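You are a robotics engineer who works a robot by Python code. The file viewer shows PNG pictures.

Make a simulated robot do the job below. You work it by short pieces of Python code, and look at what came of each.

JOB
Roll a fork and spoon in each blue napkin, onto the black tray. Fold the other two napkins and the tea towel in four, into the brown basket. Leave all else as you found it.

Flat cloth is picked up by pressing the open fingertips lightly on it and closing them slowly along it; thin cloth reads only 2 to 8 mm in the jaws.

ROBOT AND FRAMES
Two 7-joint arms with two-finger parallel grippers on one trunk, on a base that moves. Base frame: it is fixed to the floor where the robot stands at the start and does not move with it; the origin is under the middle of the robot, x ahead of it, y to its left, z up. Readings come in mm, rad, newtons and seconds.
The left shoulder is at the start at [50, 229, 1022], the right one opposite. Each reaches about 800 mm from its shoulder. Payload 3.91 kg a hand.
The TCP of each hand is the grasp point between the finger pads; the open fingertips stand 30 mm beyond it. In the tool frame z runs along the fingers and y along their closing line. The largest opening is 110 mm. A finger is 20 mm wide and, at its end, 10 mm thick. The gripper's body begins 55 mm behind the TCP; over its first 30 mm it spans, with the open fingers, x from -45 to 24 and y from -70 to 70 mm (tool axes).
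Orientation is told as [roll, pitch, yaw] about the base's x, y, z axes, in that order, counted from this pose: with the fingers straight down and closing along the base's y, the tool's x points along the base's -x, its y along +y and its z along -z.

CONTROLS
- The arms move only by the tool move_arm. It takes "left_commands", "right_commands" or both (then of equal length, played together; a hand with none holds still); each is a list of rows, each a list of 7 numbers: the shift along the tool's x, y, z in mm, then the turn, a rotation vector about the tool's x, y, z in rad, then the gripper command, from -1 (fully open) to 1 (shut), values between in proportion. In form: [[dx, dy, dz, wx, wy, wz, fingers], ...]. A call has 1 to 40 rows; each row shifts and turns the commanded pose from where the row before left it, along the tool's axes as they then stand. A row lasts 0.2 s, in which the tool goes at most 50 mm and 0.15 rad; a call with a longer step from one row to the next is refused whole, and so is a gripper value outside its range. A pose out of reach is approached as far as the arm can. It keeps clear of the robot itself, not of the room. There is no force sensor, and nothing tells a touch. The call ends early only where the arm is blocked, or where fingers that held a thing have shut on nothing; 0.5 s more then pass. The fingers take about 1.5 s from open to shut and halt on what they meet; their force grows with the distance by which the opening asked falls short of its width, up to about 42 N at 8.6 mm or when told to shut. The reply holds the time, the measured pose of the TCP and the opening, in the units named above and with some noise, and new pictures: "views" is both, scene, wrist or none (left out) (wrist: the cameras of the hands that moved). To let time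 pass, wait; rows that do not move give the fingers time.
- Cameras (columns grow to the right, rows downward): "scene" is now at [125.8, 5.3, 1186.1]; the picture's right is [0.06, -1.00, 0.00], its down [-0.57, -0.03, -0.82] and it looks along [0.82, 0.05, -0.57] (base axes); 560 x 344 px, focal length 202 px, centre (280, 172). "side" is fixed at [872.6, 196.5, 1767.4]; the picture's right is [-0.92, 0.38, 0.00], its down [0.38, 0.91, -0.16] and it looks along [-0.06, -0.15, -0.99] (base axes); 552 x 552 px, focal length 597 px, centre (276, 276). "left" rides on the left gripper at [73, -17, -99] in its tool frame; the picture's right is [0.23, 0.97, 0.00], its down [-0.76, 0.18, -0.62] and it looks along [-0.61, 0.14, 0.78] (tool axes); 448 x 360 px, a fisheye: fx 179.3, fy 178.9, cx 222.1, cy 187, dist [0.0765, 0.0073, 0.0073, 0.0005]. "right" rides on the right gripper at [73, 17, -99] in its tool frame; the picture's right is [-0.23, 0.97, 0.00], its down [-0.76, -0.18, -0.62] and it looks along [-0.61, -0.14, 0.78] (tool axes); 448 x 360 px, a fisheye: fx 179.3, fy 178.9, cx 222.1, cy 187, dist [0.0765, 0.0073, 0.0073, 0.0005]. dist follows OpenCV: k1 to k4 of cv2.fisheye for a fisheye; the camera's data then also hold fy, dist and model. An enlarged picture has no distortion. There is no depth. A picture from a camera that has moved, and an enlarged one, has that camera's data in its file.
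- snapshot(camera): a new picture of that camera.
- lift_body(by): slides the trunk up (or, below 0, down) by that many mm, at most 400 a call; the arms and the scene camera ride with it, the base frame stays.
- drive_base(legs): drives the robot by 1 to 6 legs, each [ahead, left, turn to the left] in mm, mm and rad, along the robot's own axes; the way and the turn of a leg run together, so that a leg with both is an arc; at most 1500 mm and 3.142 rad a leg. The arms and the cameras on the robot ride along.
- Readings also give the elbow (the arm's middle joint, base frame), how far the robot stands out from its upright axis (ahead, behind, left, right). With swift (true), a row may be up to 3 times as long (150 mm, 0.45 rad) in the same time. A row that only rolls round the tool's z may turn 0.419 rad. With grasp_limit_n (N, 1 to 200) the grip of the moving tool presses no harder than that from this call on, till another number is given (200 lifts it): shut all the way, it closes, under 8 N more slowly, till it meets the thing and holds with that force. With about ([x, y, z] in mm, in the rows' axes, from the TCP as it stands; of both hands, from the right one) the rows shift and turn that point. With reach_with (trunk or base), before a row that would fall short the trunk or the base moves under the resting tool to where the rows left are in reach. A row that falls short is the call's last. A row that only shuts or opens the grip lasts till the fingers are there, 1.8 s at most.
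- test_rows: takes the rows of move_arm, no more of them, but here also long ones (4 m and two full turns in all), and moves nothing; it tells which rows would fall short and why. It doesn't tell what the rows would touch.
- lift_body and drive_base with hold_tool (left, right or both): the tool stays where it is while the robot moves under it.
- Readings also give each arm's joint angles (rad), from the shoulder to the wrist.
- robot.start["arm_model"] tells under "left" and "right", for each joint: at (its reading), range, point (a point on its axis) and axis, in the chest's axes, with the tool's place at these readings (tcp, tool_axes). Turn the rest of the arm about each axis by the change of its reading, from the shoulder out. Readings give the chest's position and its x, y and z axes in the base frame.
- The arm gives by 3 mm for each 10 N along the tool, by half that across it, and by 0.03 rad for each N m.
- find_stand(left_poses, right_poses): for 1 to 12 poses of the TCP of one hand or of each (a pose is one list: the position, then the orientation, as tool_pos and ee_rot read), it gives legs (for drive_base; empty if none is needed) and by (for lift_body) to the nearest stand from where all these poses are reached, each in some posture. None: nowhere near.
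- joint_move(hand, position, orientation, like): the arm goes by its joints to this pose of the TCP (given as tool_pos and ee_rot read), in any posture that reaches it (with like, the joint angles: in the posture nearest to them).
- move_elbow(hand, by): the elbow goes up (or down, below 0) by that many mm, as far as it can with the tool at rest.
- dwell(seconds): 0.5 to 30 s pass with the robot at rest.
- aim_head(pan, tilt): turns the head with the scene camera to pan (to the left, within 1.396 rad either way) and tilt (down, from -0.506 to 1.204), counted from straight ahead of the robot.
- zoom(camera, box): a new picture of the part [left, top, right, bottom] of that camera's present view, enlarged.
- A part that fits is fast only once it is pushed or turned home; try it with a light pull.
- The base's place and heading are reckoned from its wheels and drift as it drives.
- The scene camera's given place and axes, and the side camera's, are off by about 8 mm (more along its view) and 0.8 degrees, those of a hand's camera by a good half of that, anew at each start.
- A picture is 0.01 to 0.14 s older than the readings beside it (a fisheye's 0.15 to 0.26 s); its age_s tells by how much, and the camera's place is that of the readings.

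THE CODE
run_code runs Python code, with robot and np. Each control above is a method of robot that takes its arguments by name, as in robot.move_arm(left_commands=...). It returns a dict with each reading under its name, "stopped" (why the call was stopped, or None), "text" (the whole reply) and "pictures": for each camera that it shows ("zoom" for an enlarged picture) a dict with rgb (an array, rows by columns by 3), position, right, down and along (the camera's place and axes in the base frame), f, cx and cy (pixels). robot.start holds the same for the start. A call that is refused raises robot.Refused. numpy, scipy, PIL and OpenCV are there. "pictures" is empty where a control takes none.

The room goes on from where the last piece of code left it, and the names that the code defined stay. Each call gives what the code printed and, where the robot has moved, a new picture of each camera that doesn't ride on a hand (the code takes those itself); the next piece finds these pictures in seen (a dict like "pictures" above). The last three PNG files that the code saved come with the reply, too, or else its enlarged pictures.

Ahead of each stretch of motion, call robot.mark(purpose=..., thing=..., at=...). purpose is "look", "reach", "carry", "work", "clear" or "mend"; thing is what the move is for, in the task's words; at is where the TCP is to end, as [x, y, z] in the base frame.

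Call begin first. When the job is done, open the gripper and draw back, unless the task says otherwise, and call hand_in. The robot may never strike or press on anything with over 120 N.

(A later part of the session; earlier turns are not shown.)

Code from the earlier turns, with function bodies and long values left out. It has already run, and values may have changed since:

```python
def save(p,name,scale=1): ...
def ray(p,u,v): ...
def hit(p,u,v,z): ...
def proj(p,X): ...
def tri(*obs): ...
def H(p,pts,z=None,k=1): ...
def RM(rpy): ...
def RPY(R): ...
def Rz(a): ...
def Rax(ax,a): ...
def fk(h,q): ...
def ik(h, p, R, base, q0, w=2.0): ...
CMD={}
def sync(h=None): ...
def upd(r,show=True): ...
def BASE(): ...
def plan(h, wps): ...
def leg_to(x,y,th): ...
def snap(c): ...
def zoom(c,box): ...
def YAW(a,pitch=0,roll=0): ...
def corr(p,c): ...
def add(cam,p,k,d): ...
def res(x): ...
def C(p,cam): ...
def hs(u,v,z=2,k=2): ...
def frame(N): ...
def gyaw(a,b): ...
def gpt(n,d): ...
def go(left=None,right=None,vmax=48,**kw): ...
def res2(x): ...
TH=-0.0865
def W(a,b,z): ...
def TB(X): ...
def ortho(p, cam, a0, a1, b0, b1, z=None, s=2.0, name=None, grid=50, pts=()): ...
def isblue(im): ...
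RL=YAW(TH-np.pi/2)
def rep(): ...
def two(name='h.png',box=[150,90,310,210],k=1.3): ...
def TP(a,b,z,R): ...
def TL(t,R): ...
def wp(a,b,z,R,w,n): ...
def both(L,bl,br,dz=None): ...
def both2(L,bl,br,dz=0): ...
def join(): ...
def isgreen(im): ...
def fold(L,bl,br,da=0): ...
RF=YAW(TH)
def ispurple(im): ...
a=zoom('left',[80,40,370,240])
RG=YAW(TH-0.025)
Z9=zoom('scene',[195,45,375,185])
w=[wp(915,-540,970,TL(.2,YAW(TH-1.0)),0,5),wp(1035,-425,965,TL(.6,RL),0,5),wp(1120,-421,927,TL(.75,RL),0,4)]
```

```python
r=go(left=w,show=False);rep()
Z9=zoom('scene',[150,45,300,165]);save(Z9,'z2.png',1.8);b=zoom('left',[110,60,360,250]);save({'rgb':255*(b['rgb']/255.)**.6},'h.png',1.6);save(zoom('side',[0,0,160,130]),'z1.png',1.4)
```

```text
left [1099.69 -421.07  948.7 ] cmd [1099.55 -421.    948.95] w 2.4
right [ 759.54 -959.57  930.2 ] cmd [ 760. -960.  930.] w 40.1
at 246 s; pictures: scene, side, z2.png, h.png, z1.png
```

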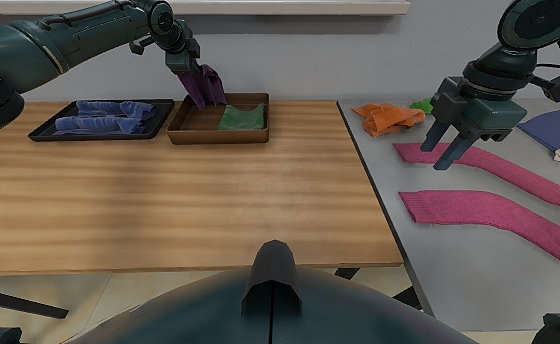

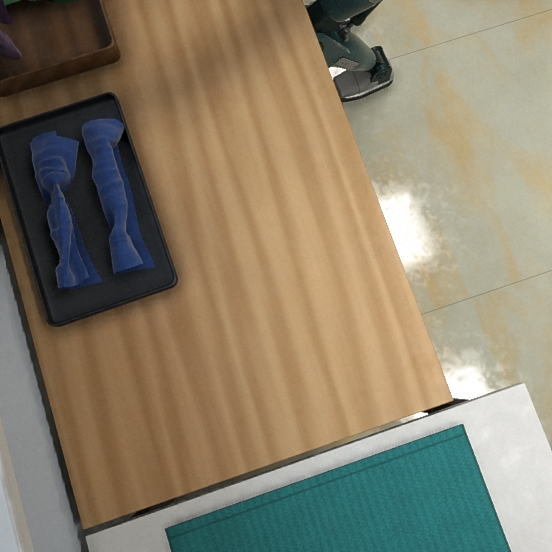

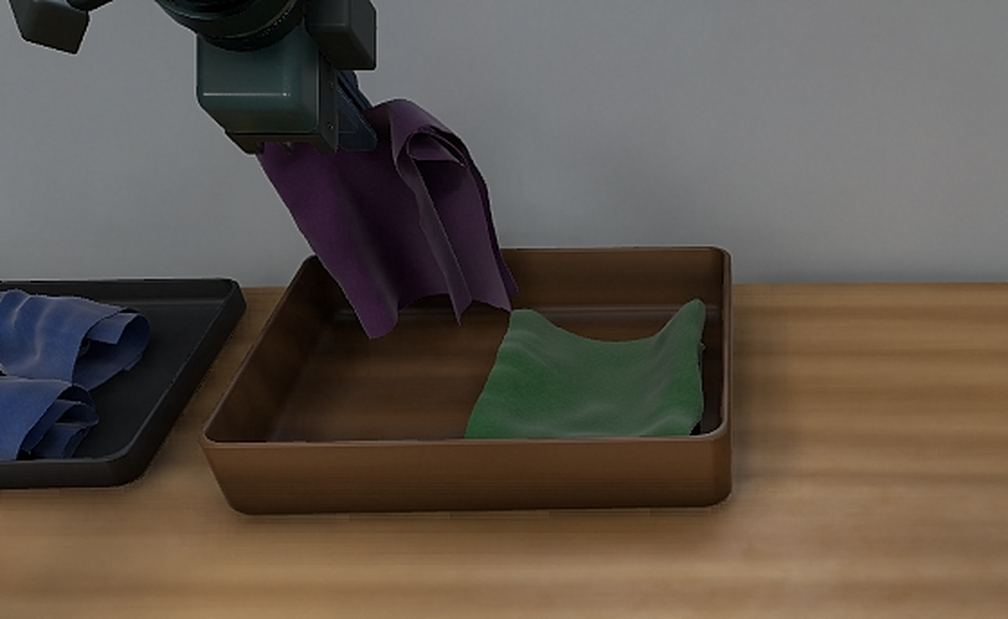

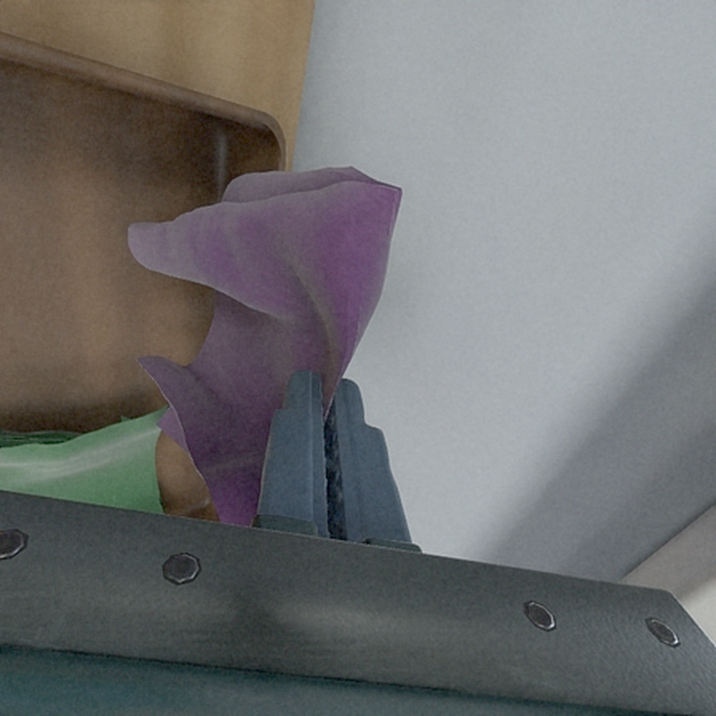

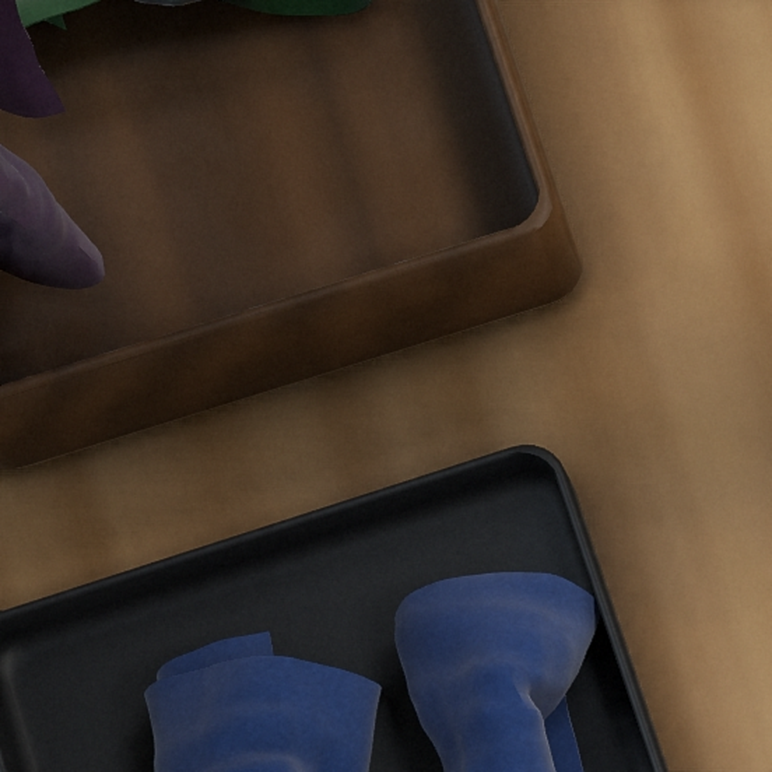

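```python
b=zoom('left',[60,160,200,260]);save({'rgb':255*(b['rgb']/255.)**.5},'h.png',2)
b=zoom('side',[0,0,92,40]);save({'rgb':255*(b['rgb']/255.)**.5},'z1.png',2)
b=zoom('scene',[195,80,288,137]);save({'rgb':255*(b['rgb']/255.)**.6},'z2.png',2)
```

```text
at 246 s; pictures: h.png, z1.png, z2.png
```

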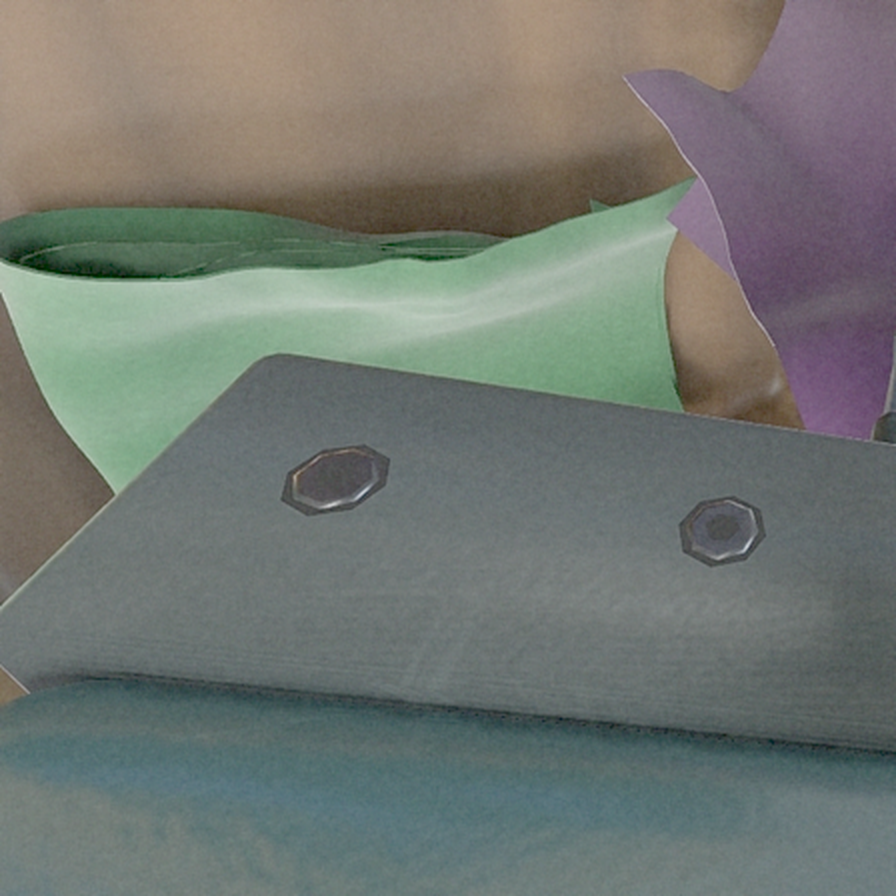

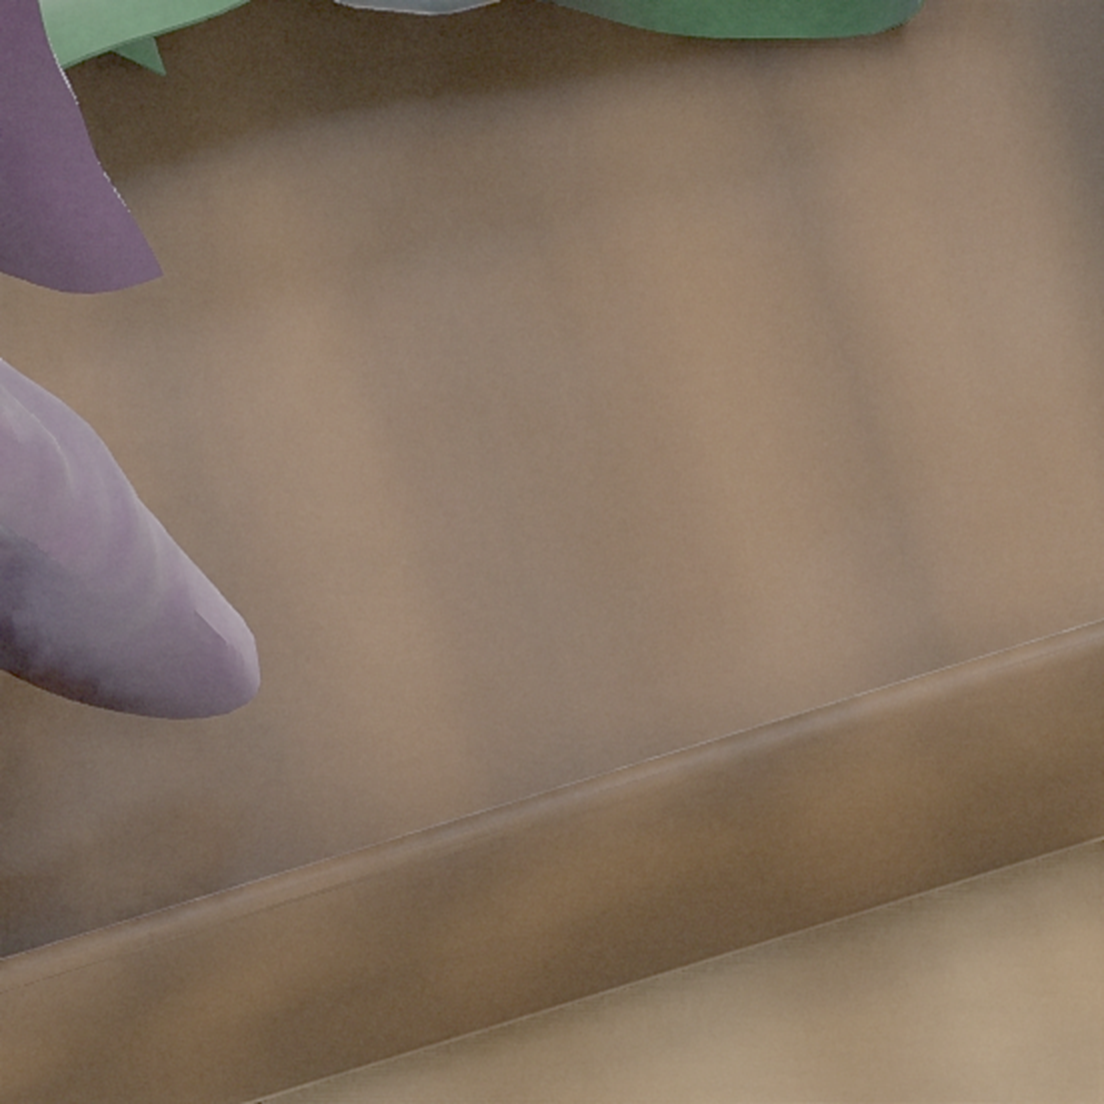

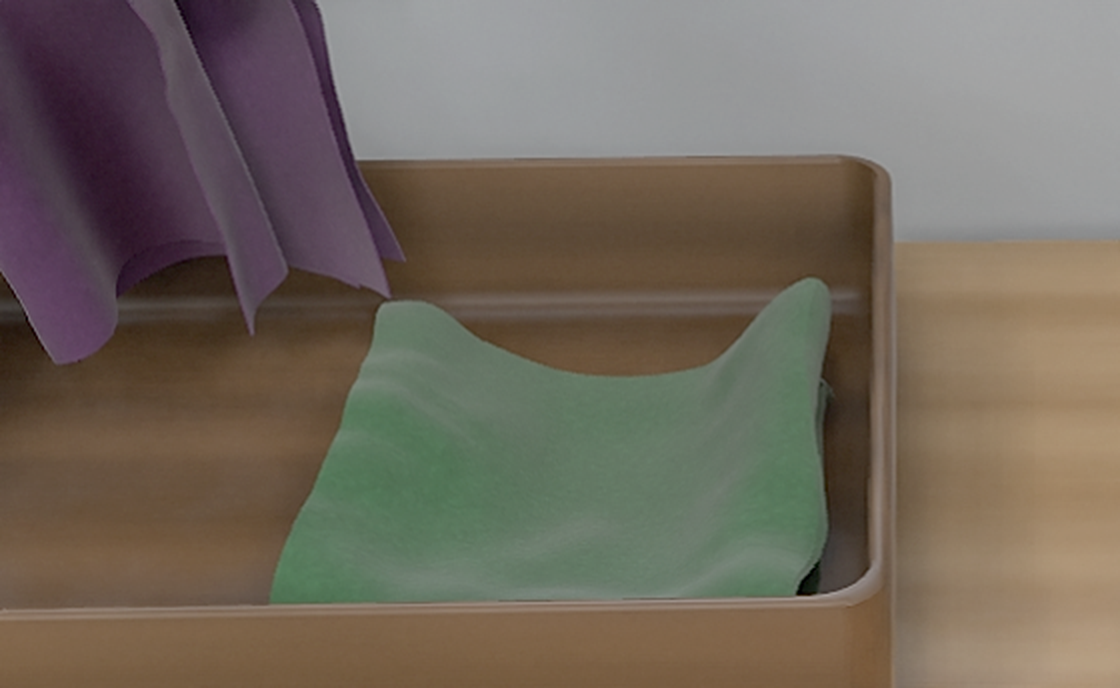

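```python
w=[wp(1130,-421,906,TL(.78,RL),0,2),wp(1118,-421,892,TL(.78,RL),0,1),wp(1078,-421,881,TL(.75,RL),0,3),wp(1038,-421,850,TL(.62,RL),0,3),wp(1011,-421,803,TL(.47,RL),0,4)]
go(left=w,test=True);r=go(left=w,show=False);rep()
b=zoom('left',[110,40,380,240]);save({'rgb':255*(b['rgb']/255.)**.55},'h.png',1.8);b=zoom('side',[0,0,130,100]);save({'rgb':255*(b['rgb']/255.)**.6},'z1.png',1.5)
```

```text
left_commands 13 max step 18.4 0.043
every row is in reach
left [ 997.16 -421.73  829.  ] cmd [ 997.41 -421.    829.75] w 2.4
right [ 759.54 -959.57  929.9 ] cmd [ 760. -960.  930.] w 40.1
at 250 s; pictures: scene, side, h.png, z1.png
```

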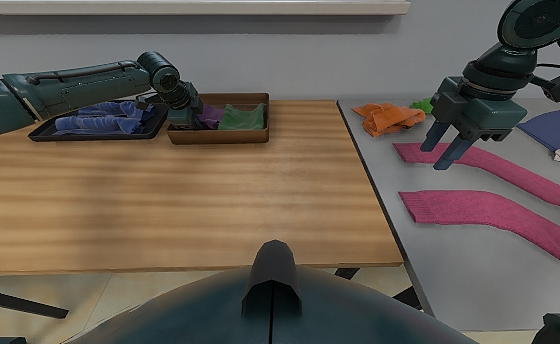

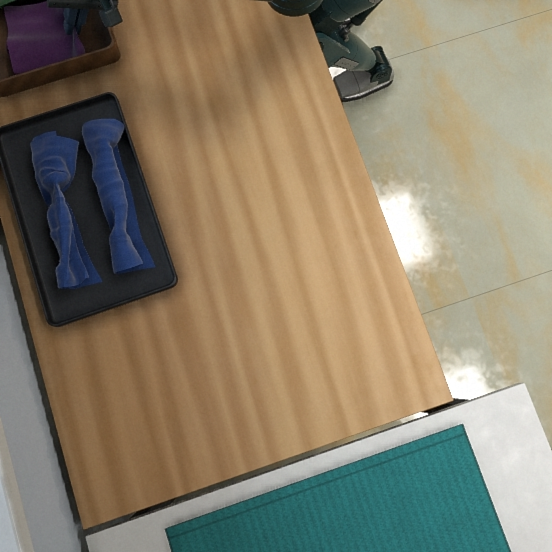

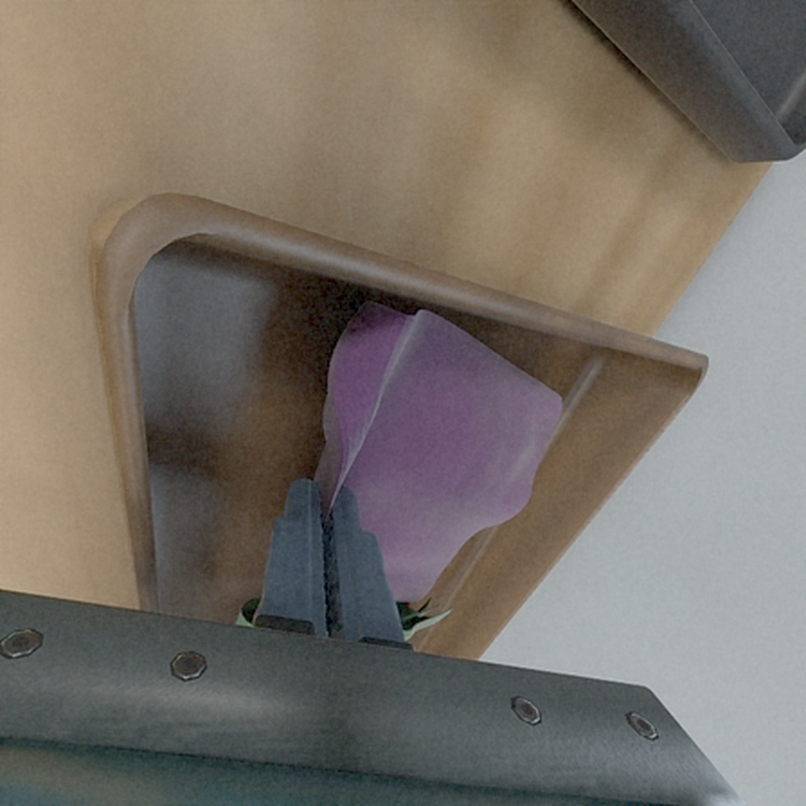

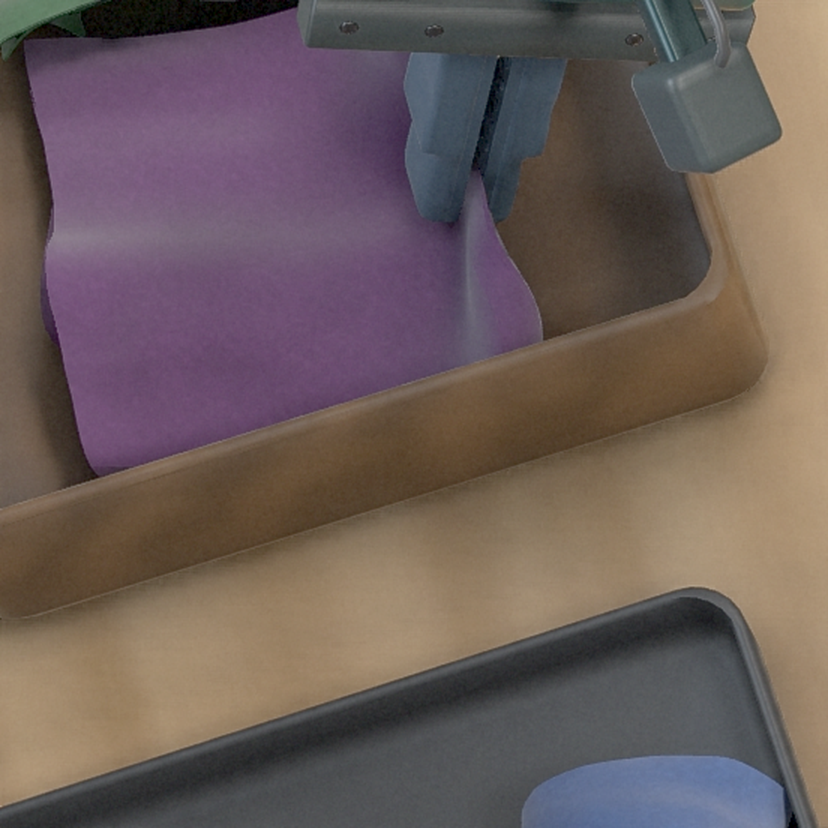

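```python
robot.mark(purpose='clear',thing='purple napkin in the brown basket',at=list(W(950,-380,930)))
w=[wp(1011,-421,804,TL(.45,RL),24,3),wp(996,-421,819,TL(.35,RL),28,2),wp(986,-418,866,TL(.25,RL),28,2),wp(955,-370,900,TL(.1,RL),36,3)]
r=go(left=w,show=False);rep()
b=zoom('left',[210,110,380,250]);save({'rgb':255*(b['rgb']/255.)**.55},'h.png',1.8);b=zoom('side',[0,0,130,100]);save({'rgb':255*(b['rgb']/255.)**.6},'z1.png',1.5)
b=zoom('scene',[160,80,280,155]);save({'rgb':255*(b['rgb']/255.)**.6},'z2.png',1.8)
```

```text
left [ 951.75 -370.36  929.5 ] cmd [ 952.   -370.    929.85] w 36.4
right [ 759.55 -959.67  929.9 ] cmd [ 760. -960.  930.] w 40.1
at 252 s; pictures: scene, side, h.png, z1.png, z2.png
```

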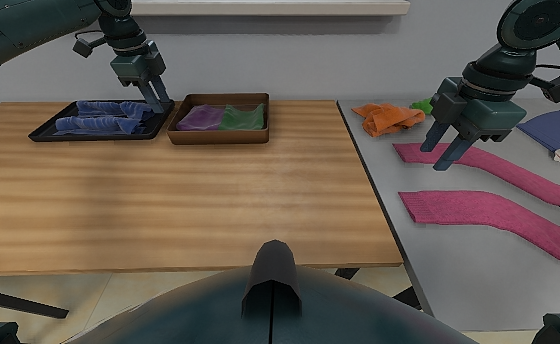

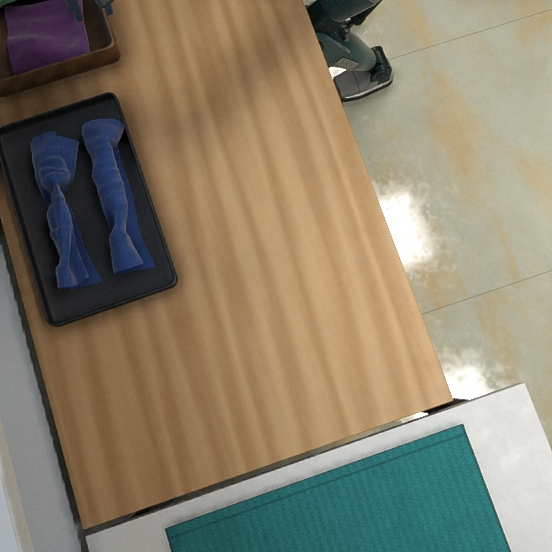

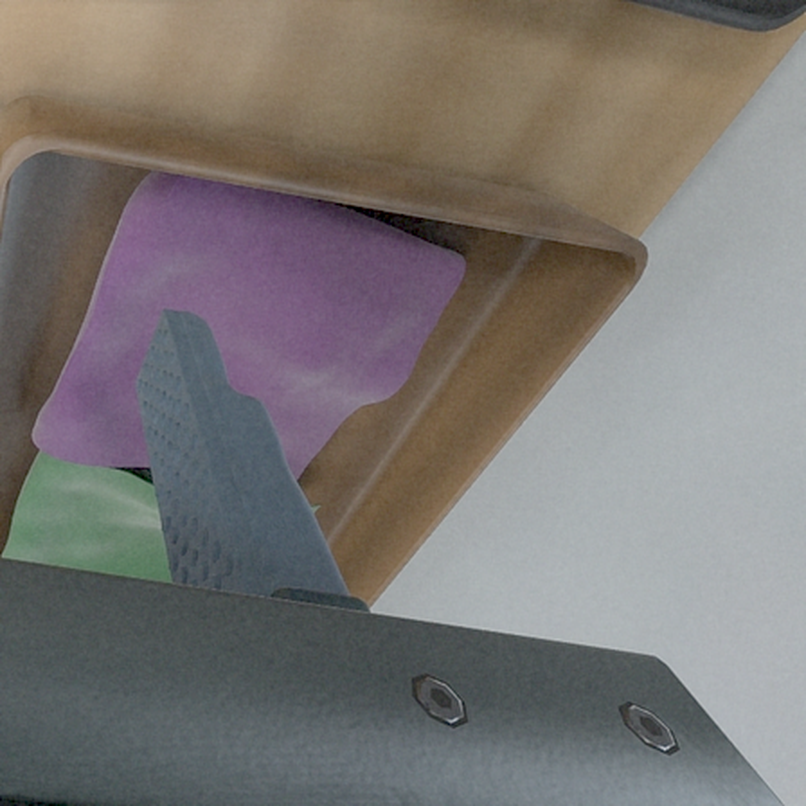

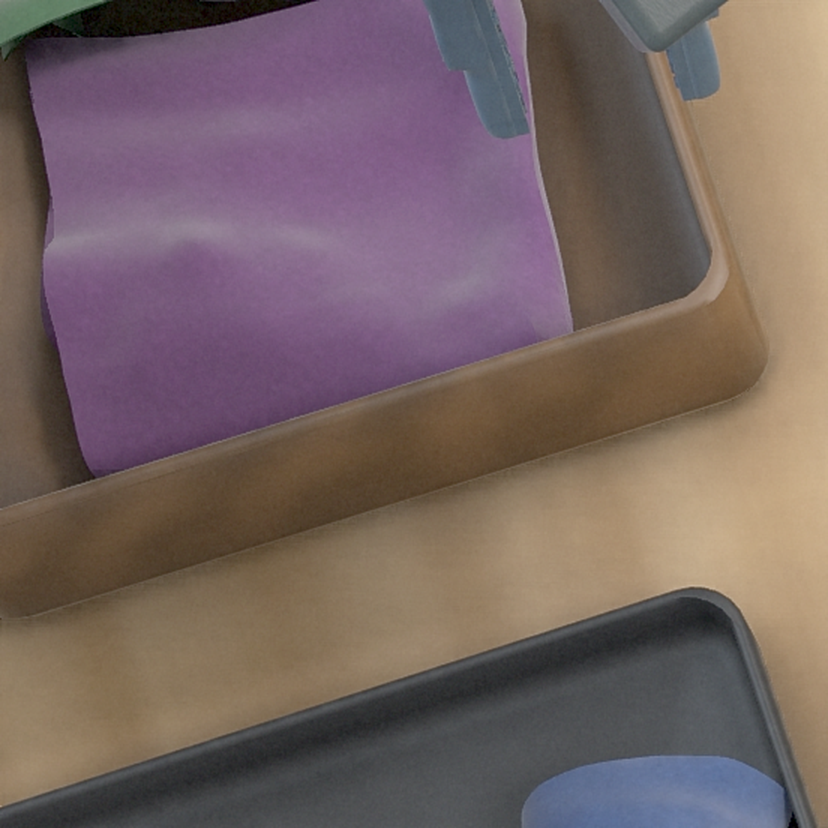

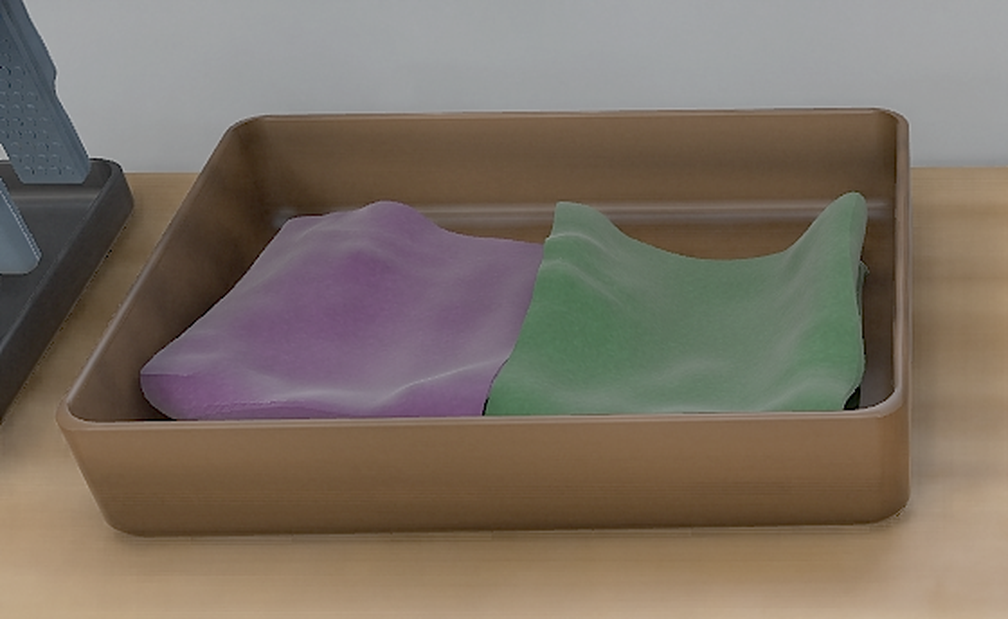

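```python
robot.mark(purpose='look',thing='tea towel',at=list(CMD['right'][0]))
r=robot.aim_head(pan=-1.1,tilt=0.45);upd(r,False);SC10=r['pictures']['scene'];save(SC10,'sc.png',2.5);R10=snap('right');save(R10,'r.png',2)
```

```text
at 254 s; pictures: scene, side, sc.png, r.png
```

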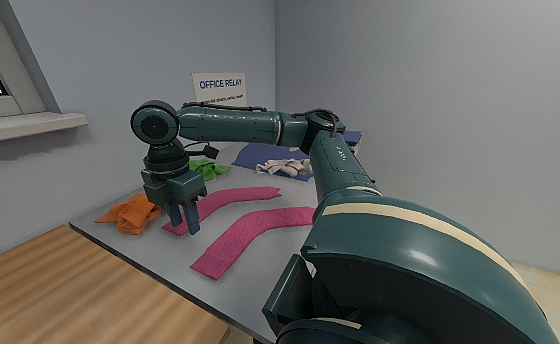

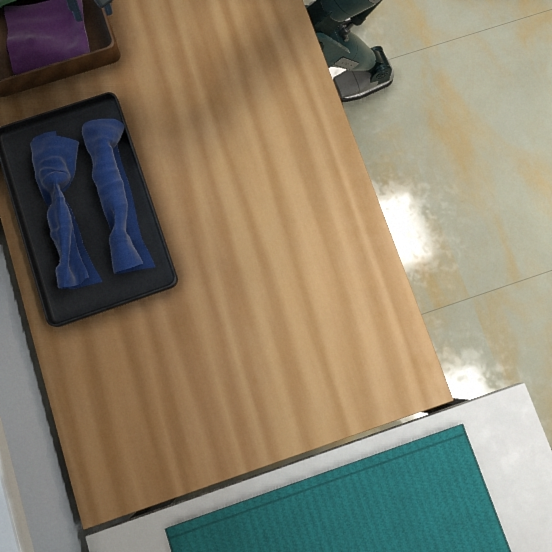

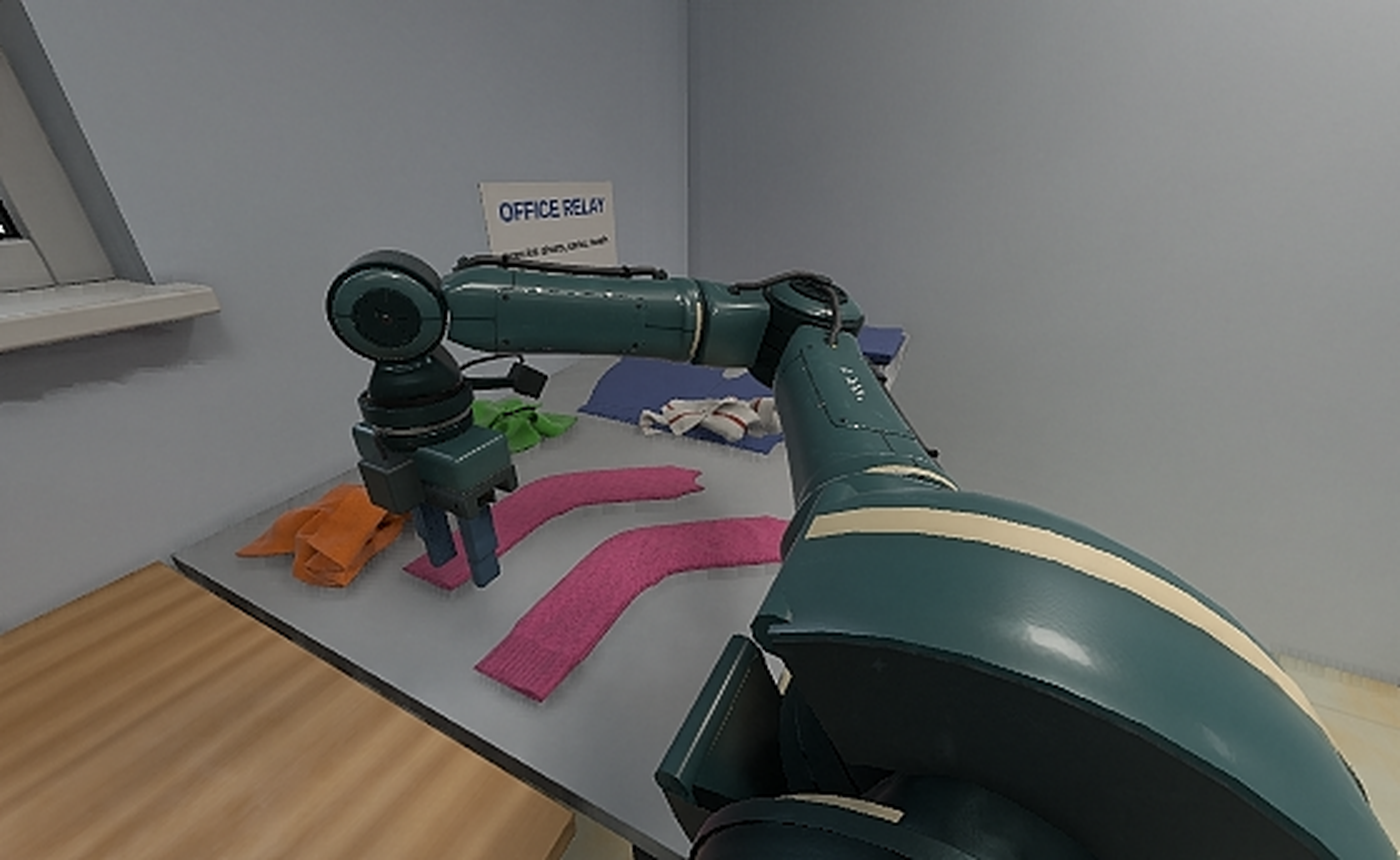

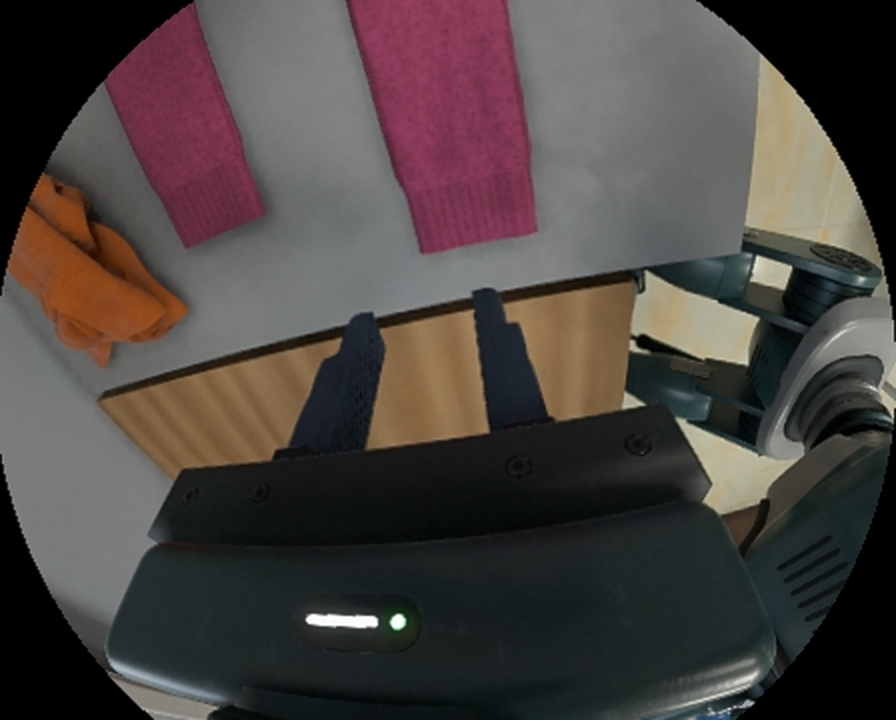

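```python
Z10=zoom('scene',[240,135,333,192]);save(Z10,'z1.png',2)
r=robot.aim_head(pan=1.39,tilt=0.3);upd(r,False);SC11=r['pictures']['scene'];save(SC11,'sc.png',2.5)
```

```text
at 256 s; pictures: scene, side, z1.png, sc.png
```

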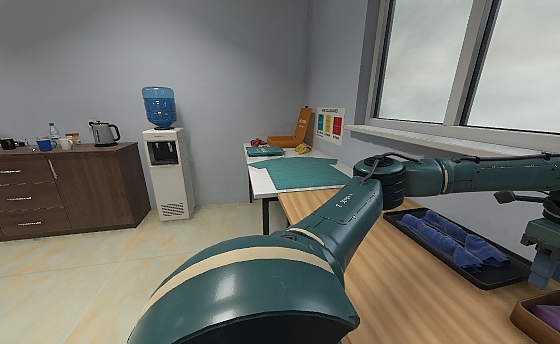

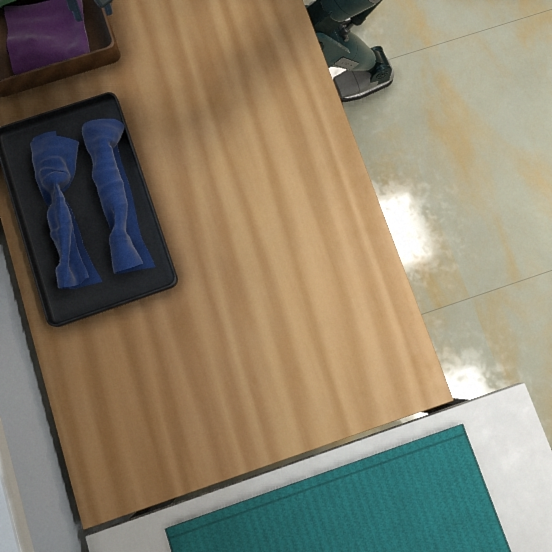

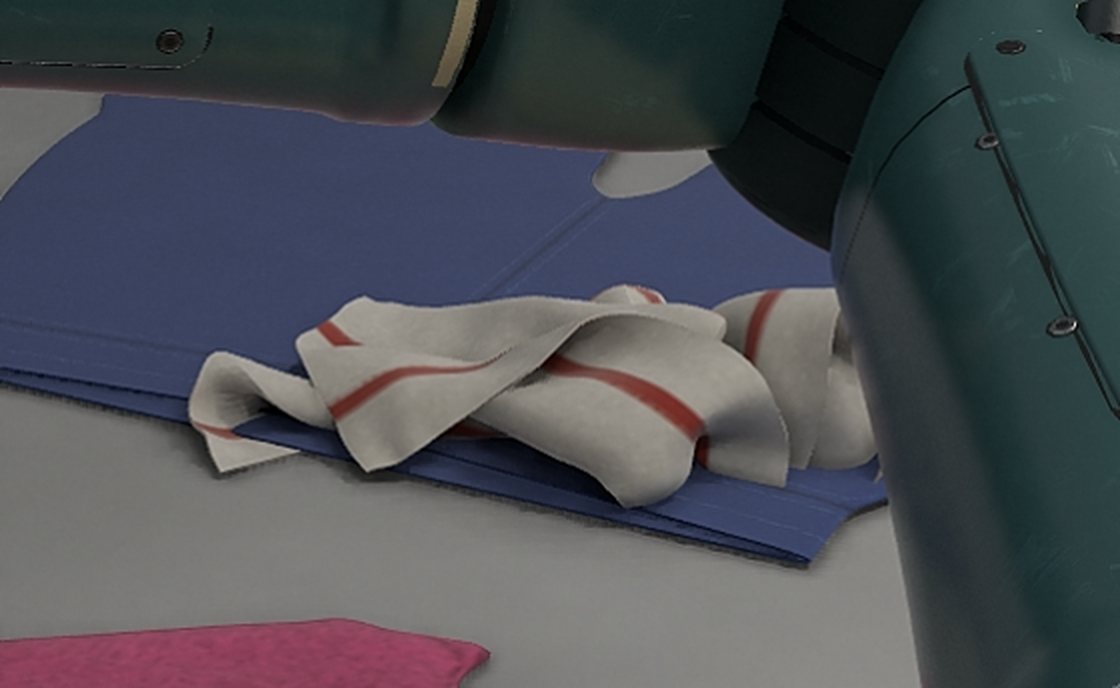

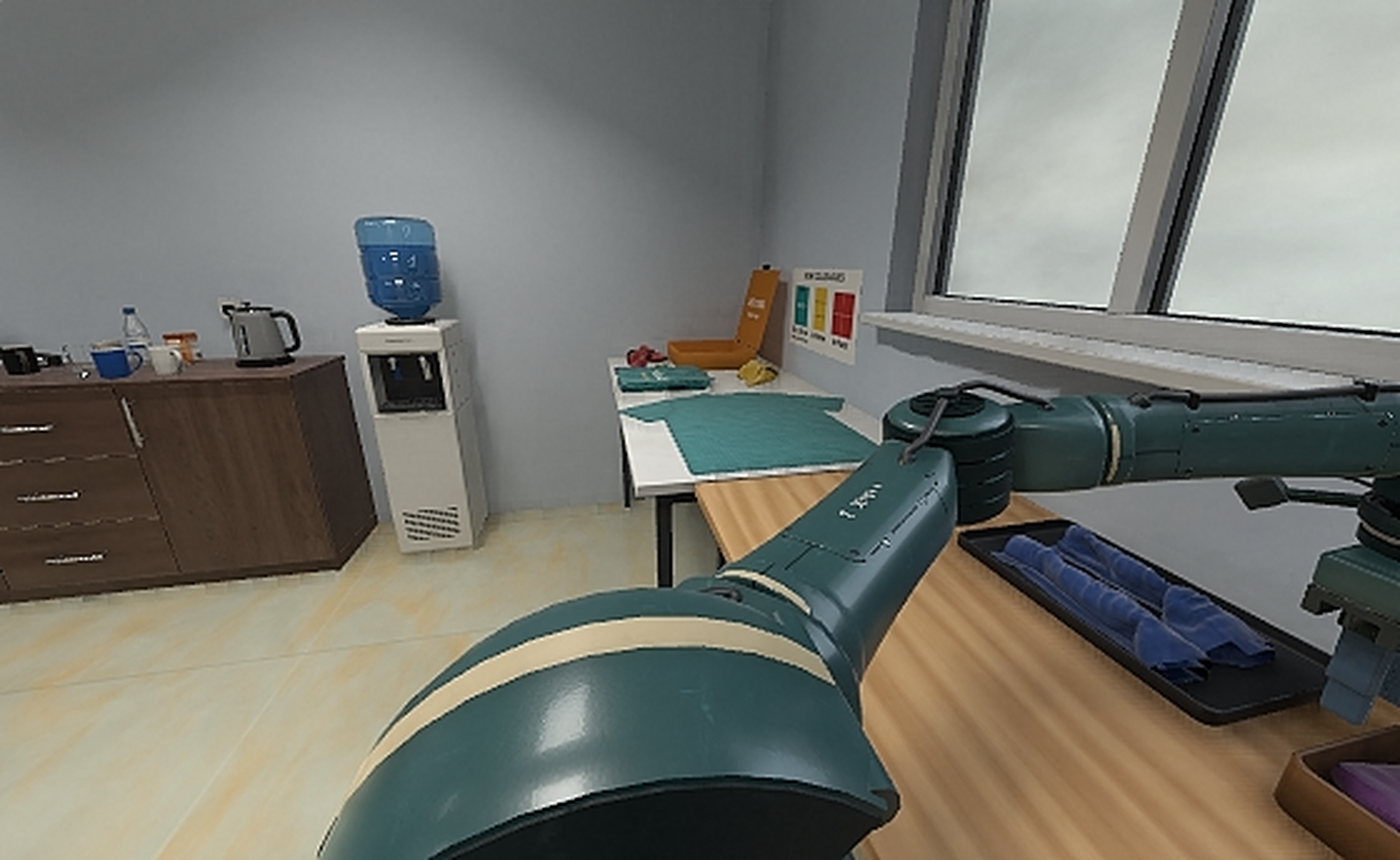

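```python
save(zoom('scene',[240,100,350,168]),'z1.png',2);save(zoom('scene',[0,110,140,196]),'z2.png',1.6)
Zt=C(Z10,'scene')
for n,(u,v) in dict(c1=(221,473),c2=(369,472),mid=(560,430),c3=(786,487),hem=(808,566)).items(): print(n,TB(hit(Zt,u/2,v/2,795)))
for z in(782,790,800): print(z,TB(hit(C(R10,'right'),742/2,254/2,z)),TB(hit(C(SC10,'scene'),174/2.5,556/2.5,z)))
```

```text
c1 [  867.04 -1405.99   795.  ]
c2 [  820.19 -1430.61   795.  ]
mid [  773.6  -1492.34   795.  ]
c3 [  682.86 -1487.2    795.  ]
hem [  656.41 -1436.91   795.  ]
782 [ 513.43 -913.36  782.  ] [1220.61 -897.57  782.  ]
790 [ 520.6  -917.27  790.  ] [1205.37 -894.84  790.  ]
800 [ 529.55 -922.16  800.  ] [1186.31 -891.42  800.  ]
at 256 s; pictures: z1.png, z2.png
```

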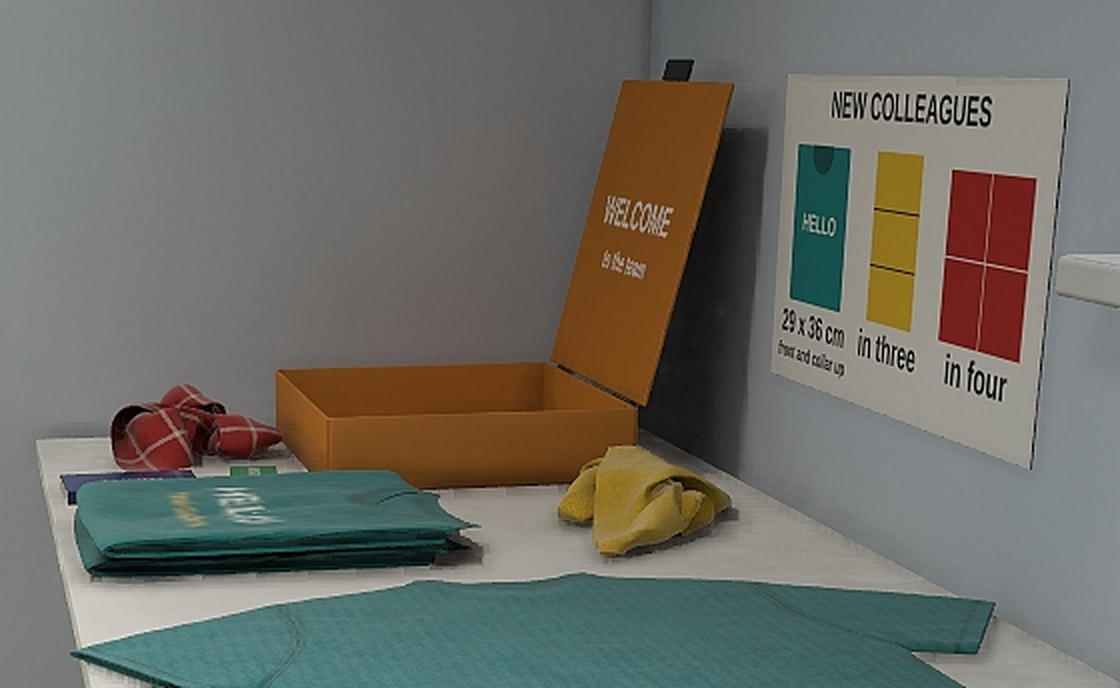

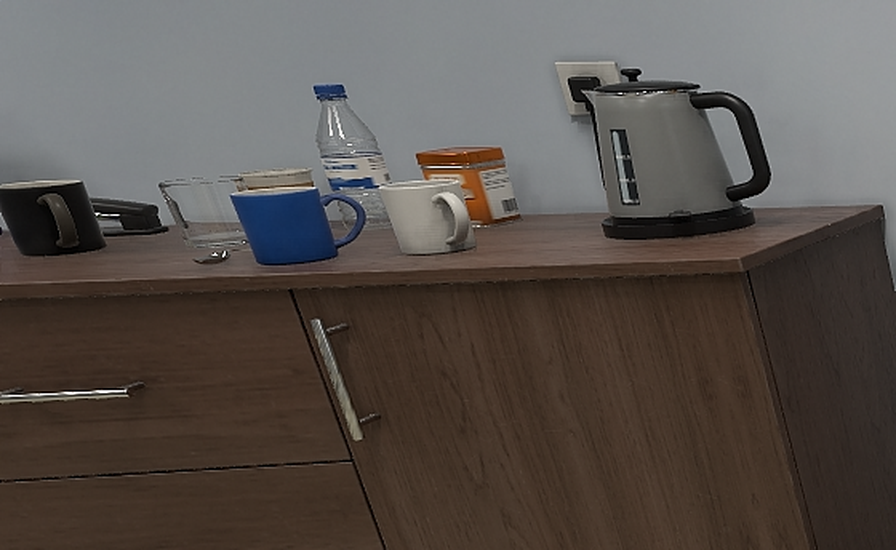

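```python
robot.mark(purpose='mend',thing='purple napkin: lay it again so that its lower corner lies flat',at=list(W(1003,-423,820)))
r=robot.aim_head(pan=0.3,tilt=0.7);upd(r,False)
w=[wp(1000,-421,862,RL,44,4)];go(left=w,test=True);r=go(left=w,show=False);rep()
a=zoom('left',[130,50,380,240]);save({'rgb':255*(a['rgb']/255.)**.55},'h.png',1.8)
ortho(a,'left',930,1180,-640,-330,z=795,s=2.6,name='o.png',grid=25);
```

```text
left_commands 4 max step 19.9 0.025
every row is in reach
left [1000.08 -421.78  891.8 ] cmd [1000. -421.  892.] w 44.5
right [ 759.53 -959.47  930.  ] cmd [ 760. -960.  930.] w 40.1
at 259 s; pictures: scene, side, h.png, o.png
```

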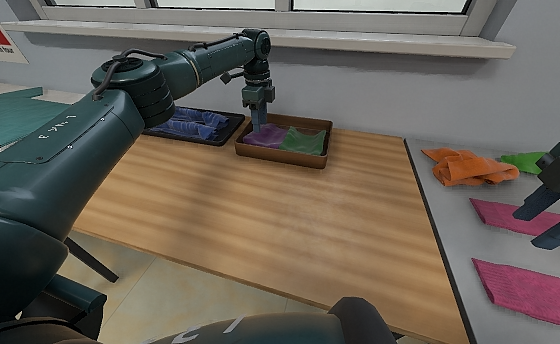

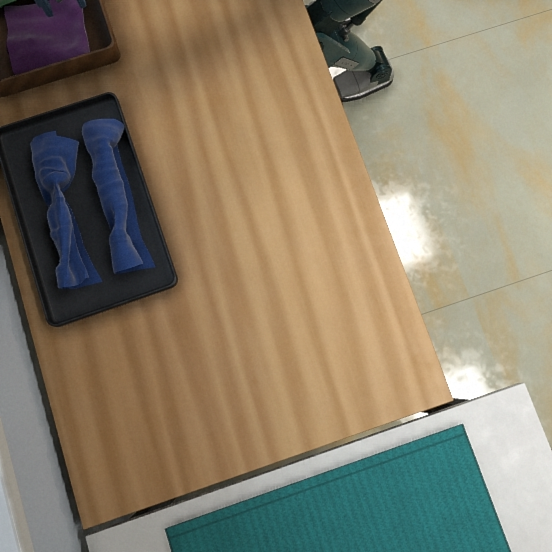

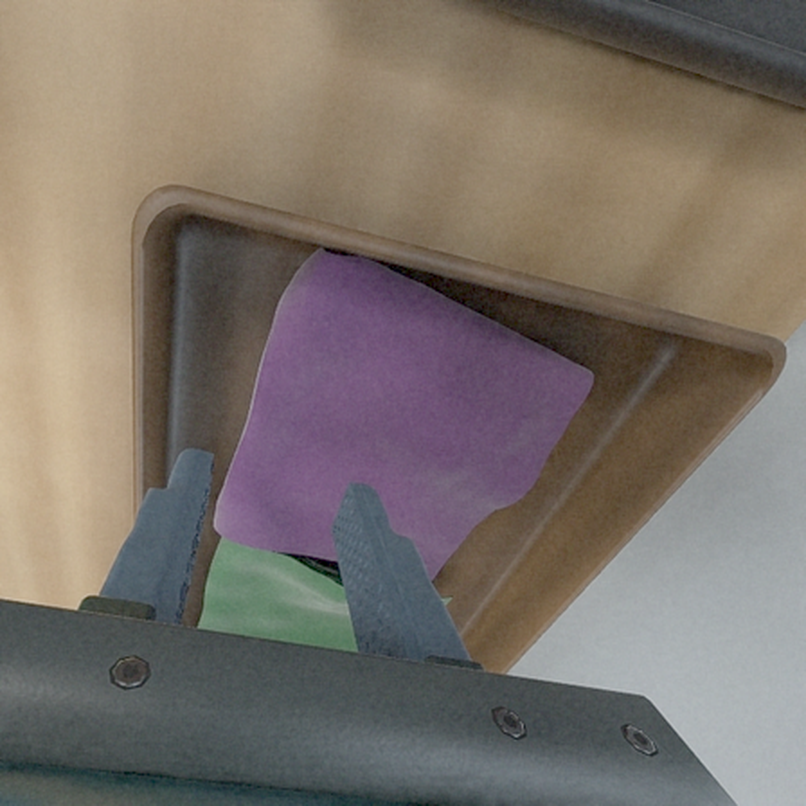

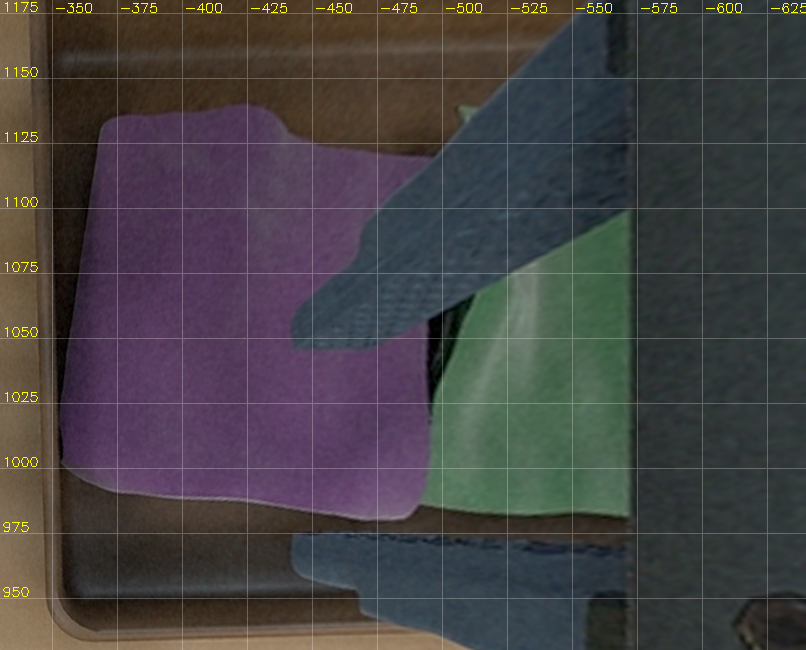

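```python
r=go(left=[wp(1002,-414,815,RL,40,2),wp(1002,-414,793,RL,40,2),wp(1002,-414,785.5,RL,40,2)],show=False);rep()
```

```text
left [1002.58 -414.74  817.8 ] cmd [1002.  -414.   815.5] w 40.5
right [ 759.26 -959.79  930.1 ] cmd [ 760. -960.  930.] w 40.1
at 261 s; pictures: scene, side
```

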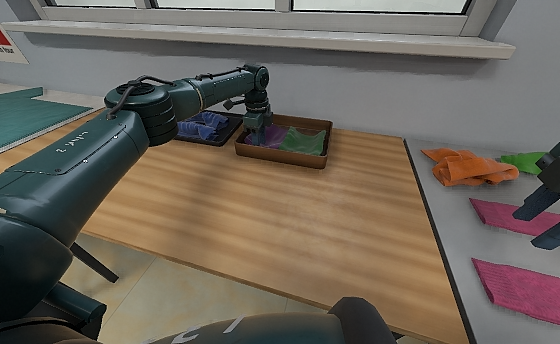

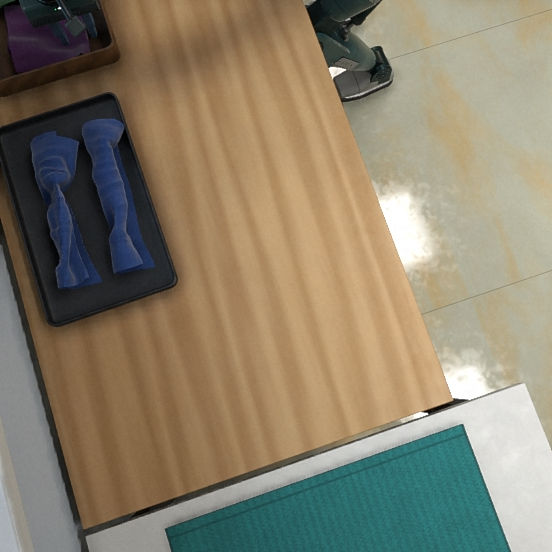

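```python
r=go(left=[wp(1010,-414,786,RL,0,8),wp(1010,-414,786,RL,0,1)],show=False);rep()
a=zoom('left',[140,50,360,230]);save({'rgb':255*(a['rgb']/255.)**.55},'h.png',1.8);b=zoom('side',[0,0,130,100]);save({'rgb':255*(b['rgb']/255.)**.6},'z1.png',1.5)
```

```text
left [1010.09 -414.59  817.4 ] cmd [1010. -414.  816.] w 2.7
right [ 759.15 -959.7   930.1 ] cmd [ 760. -960.  930.] w 40.1
at 268 s; pictures: scene, side, h.png, z1.png
```

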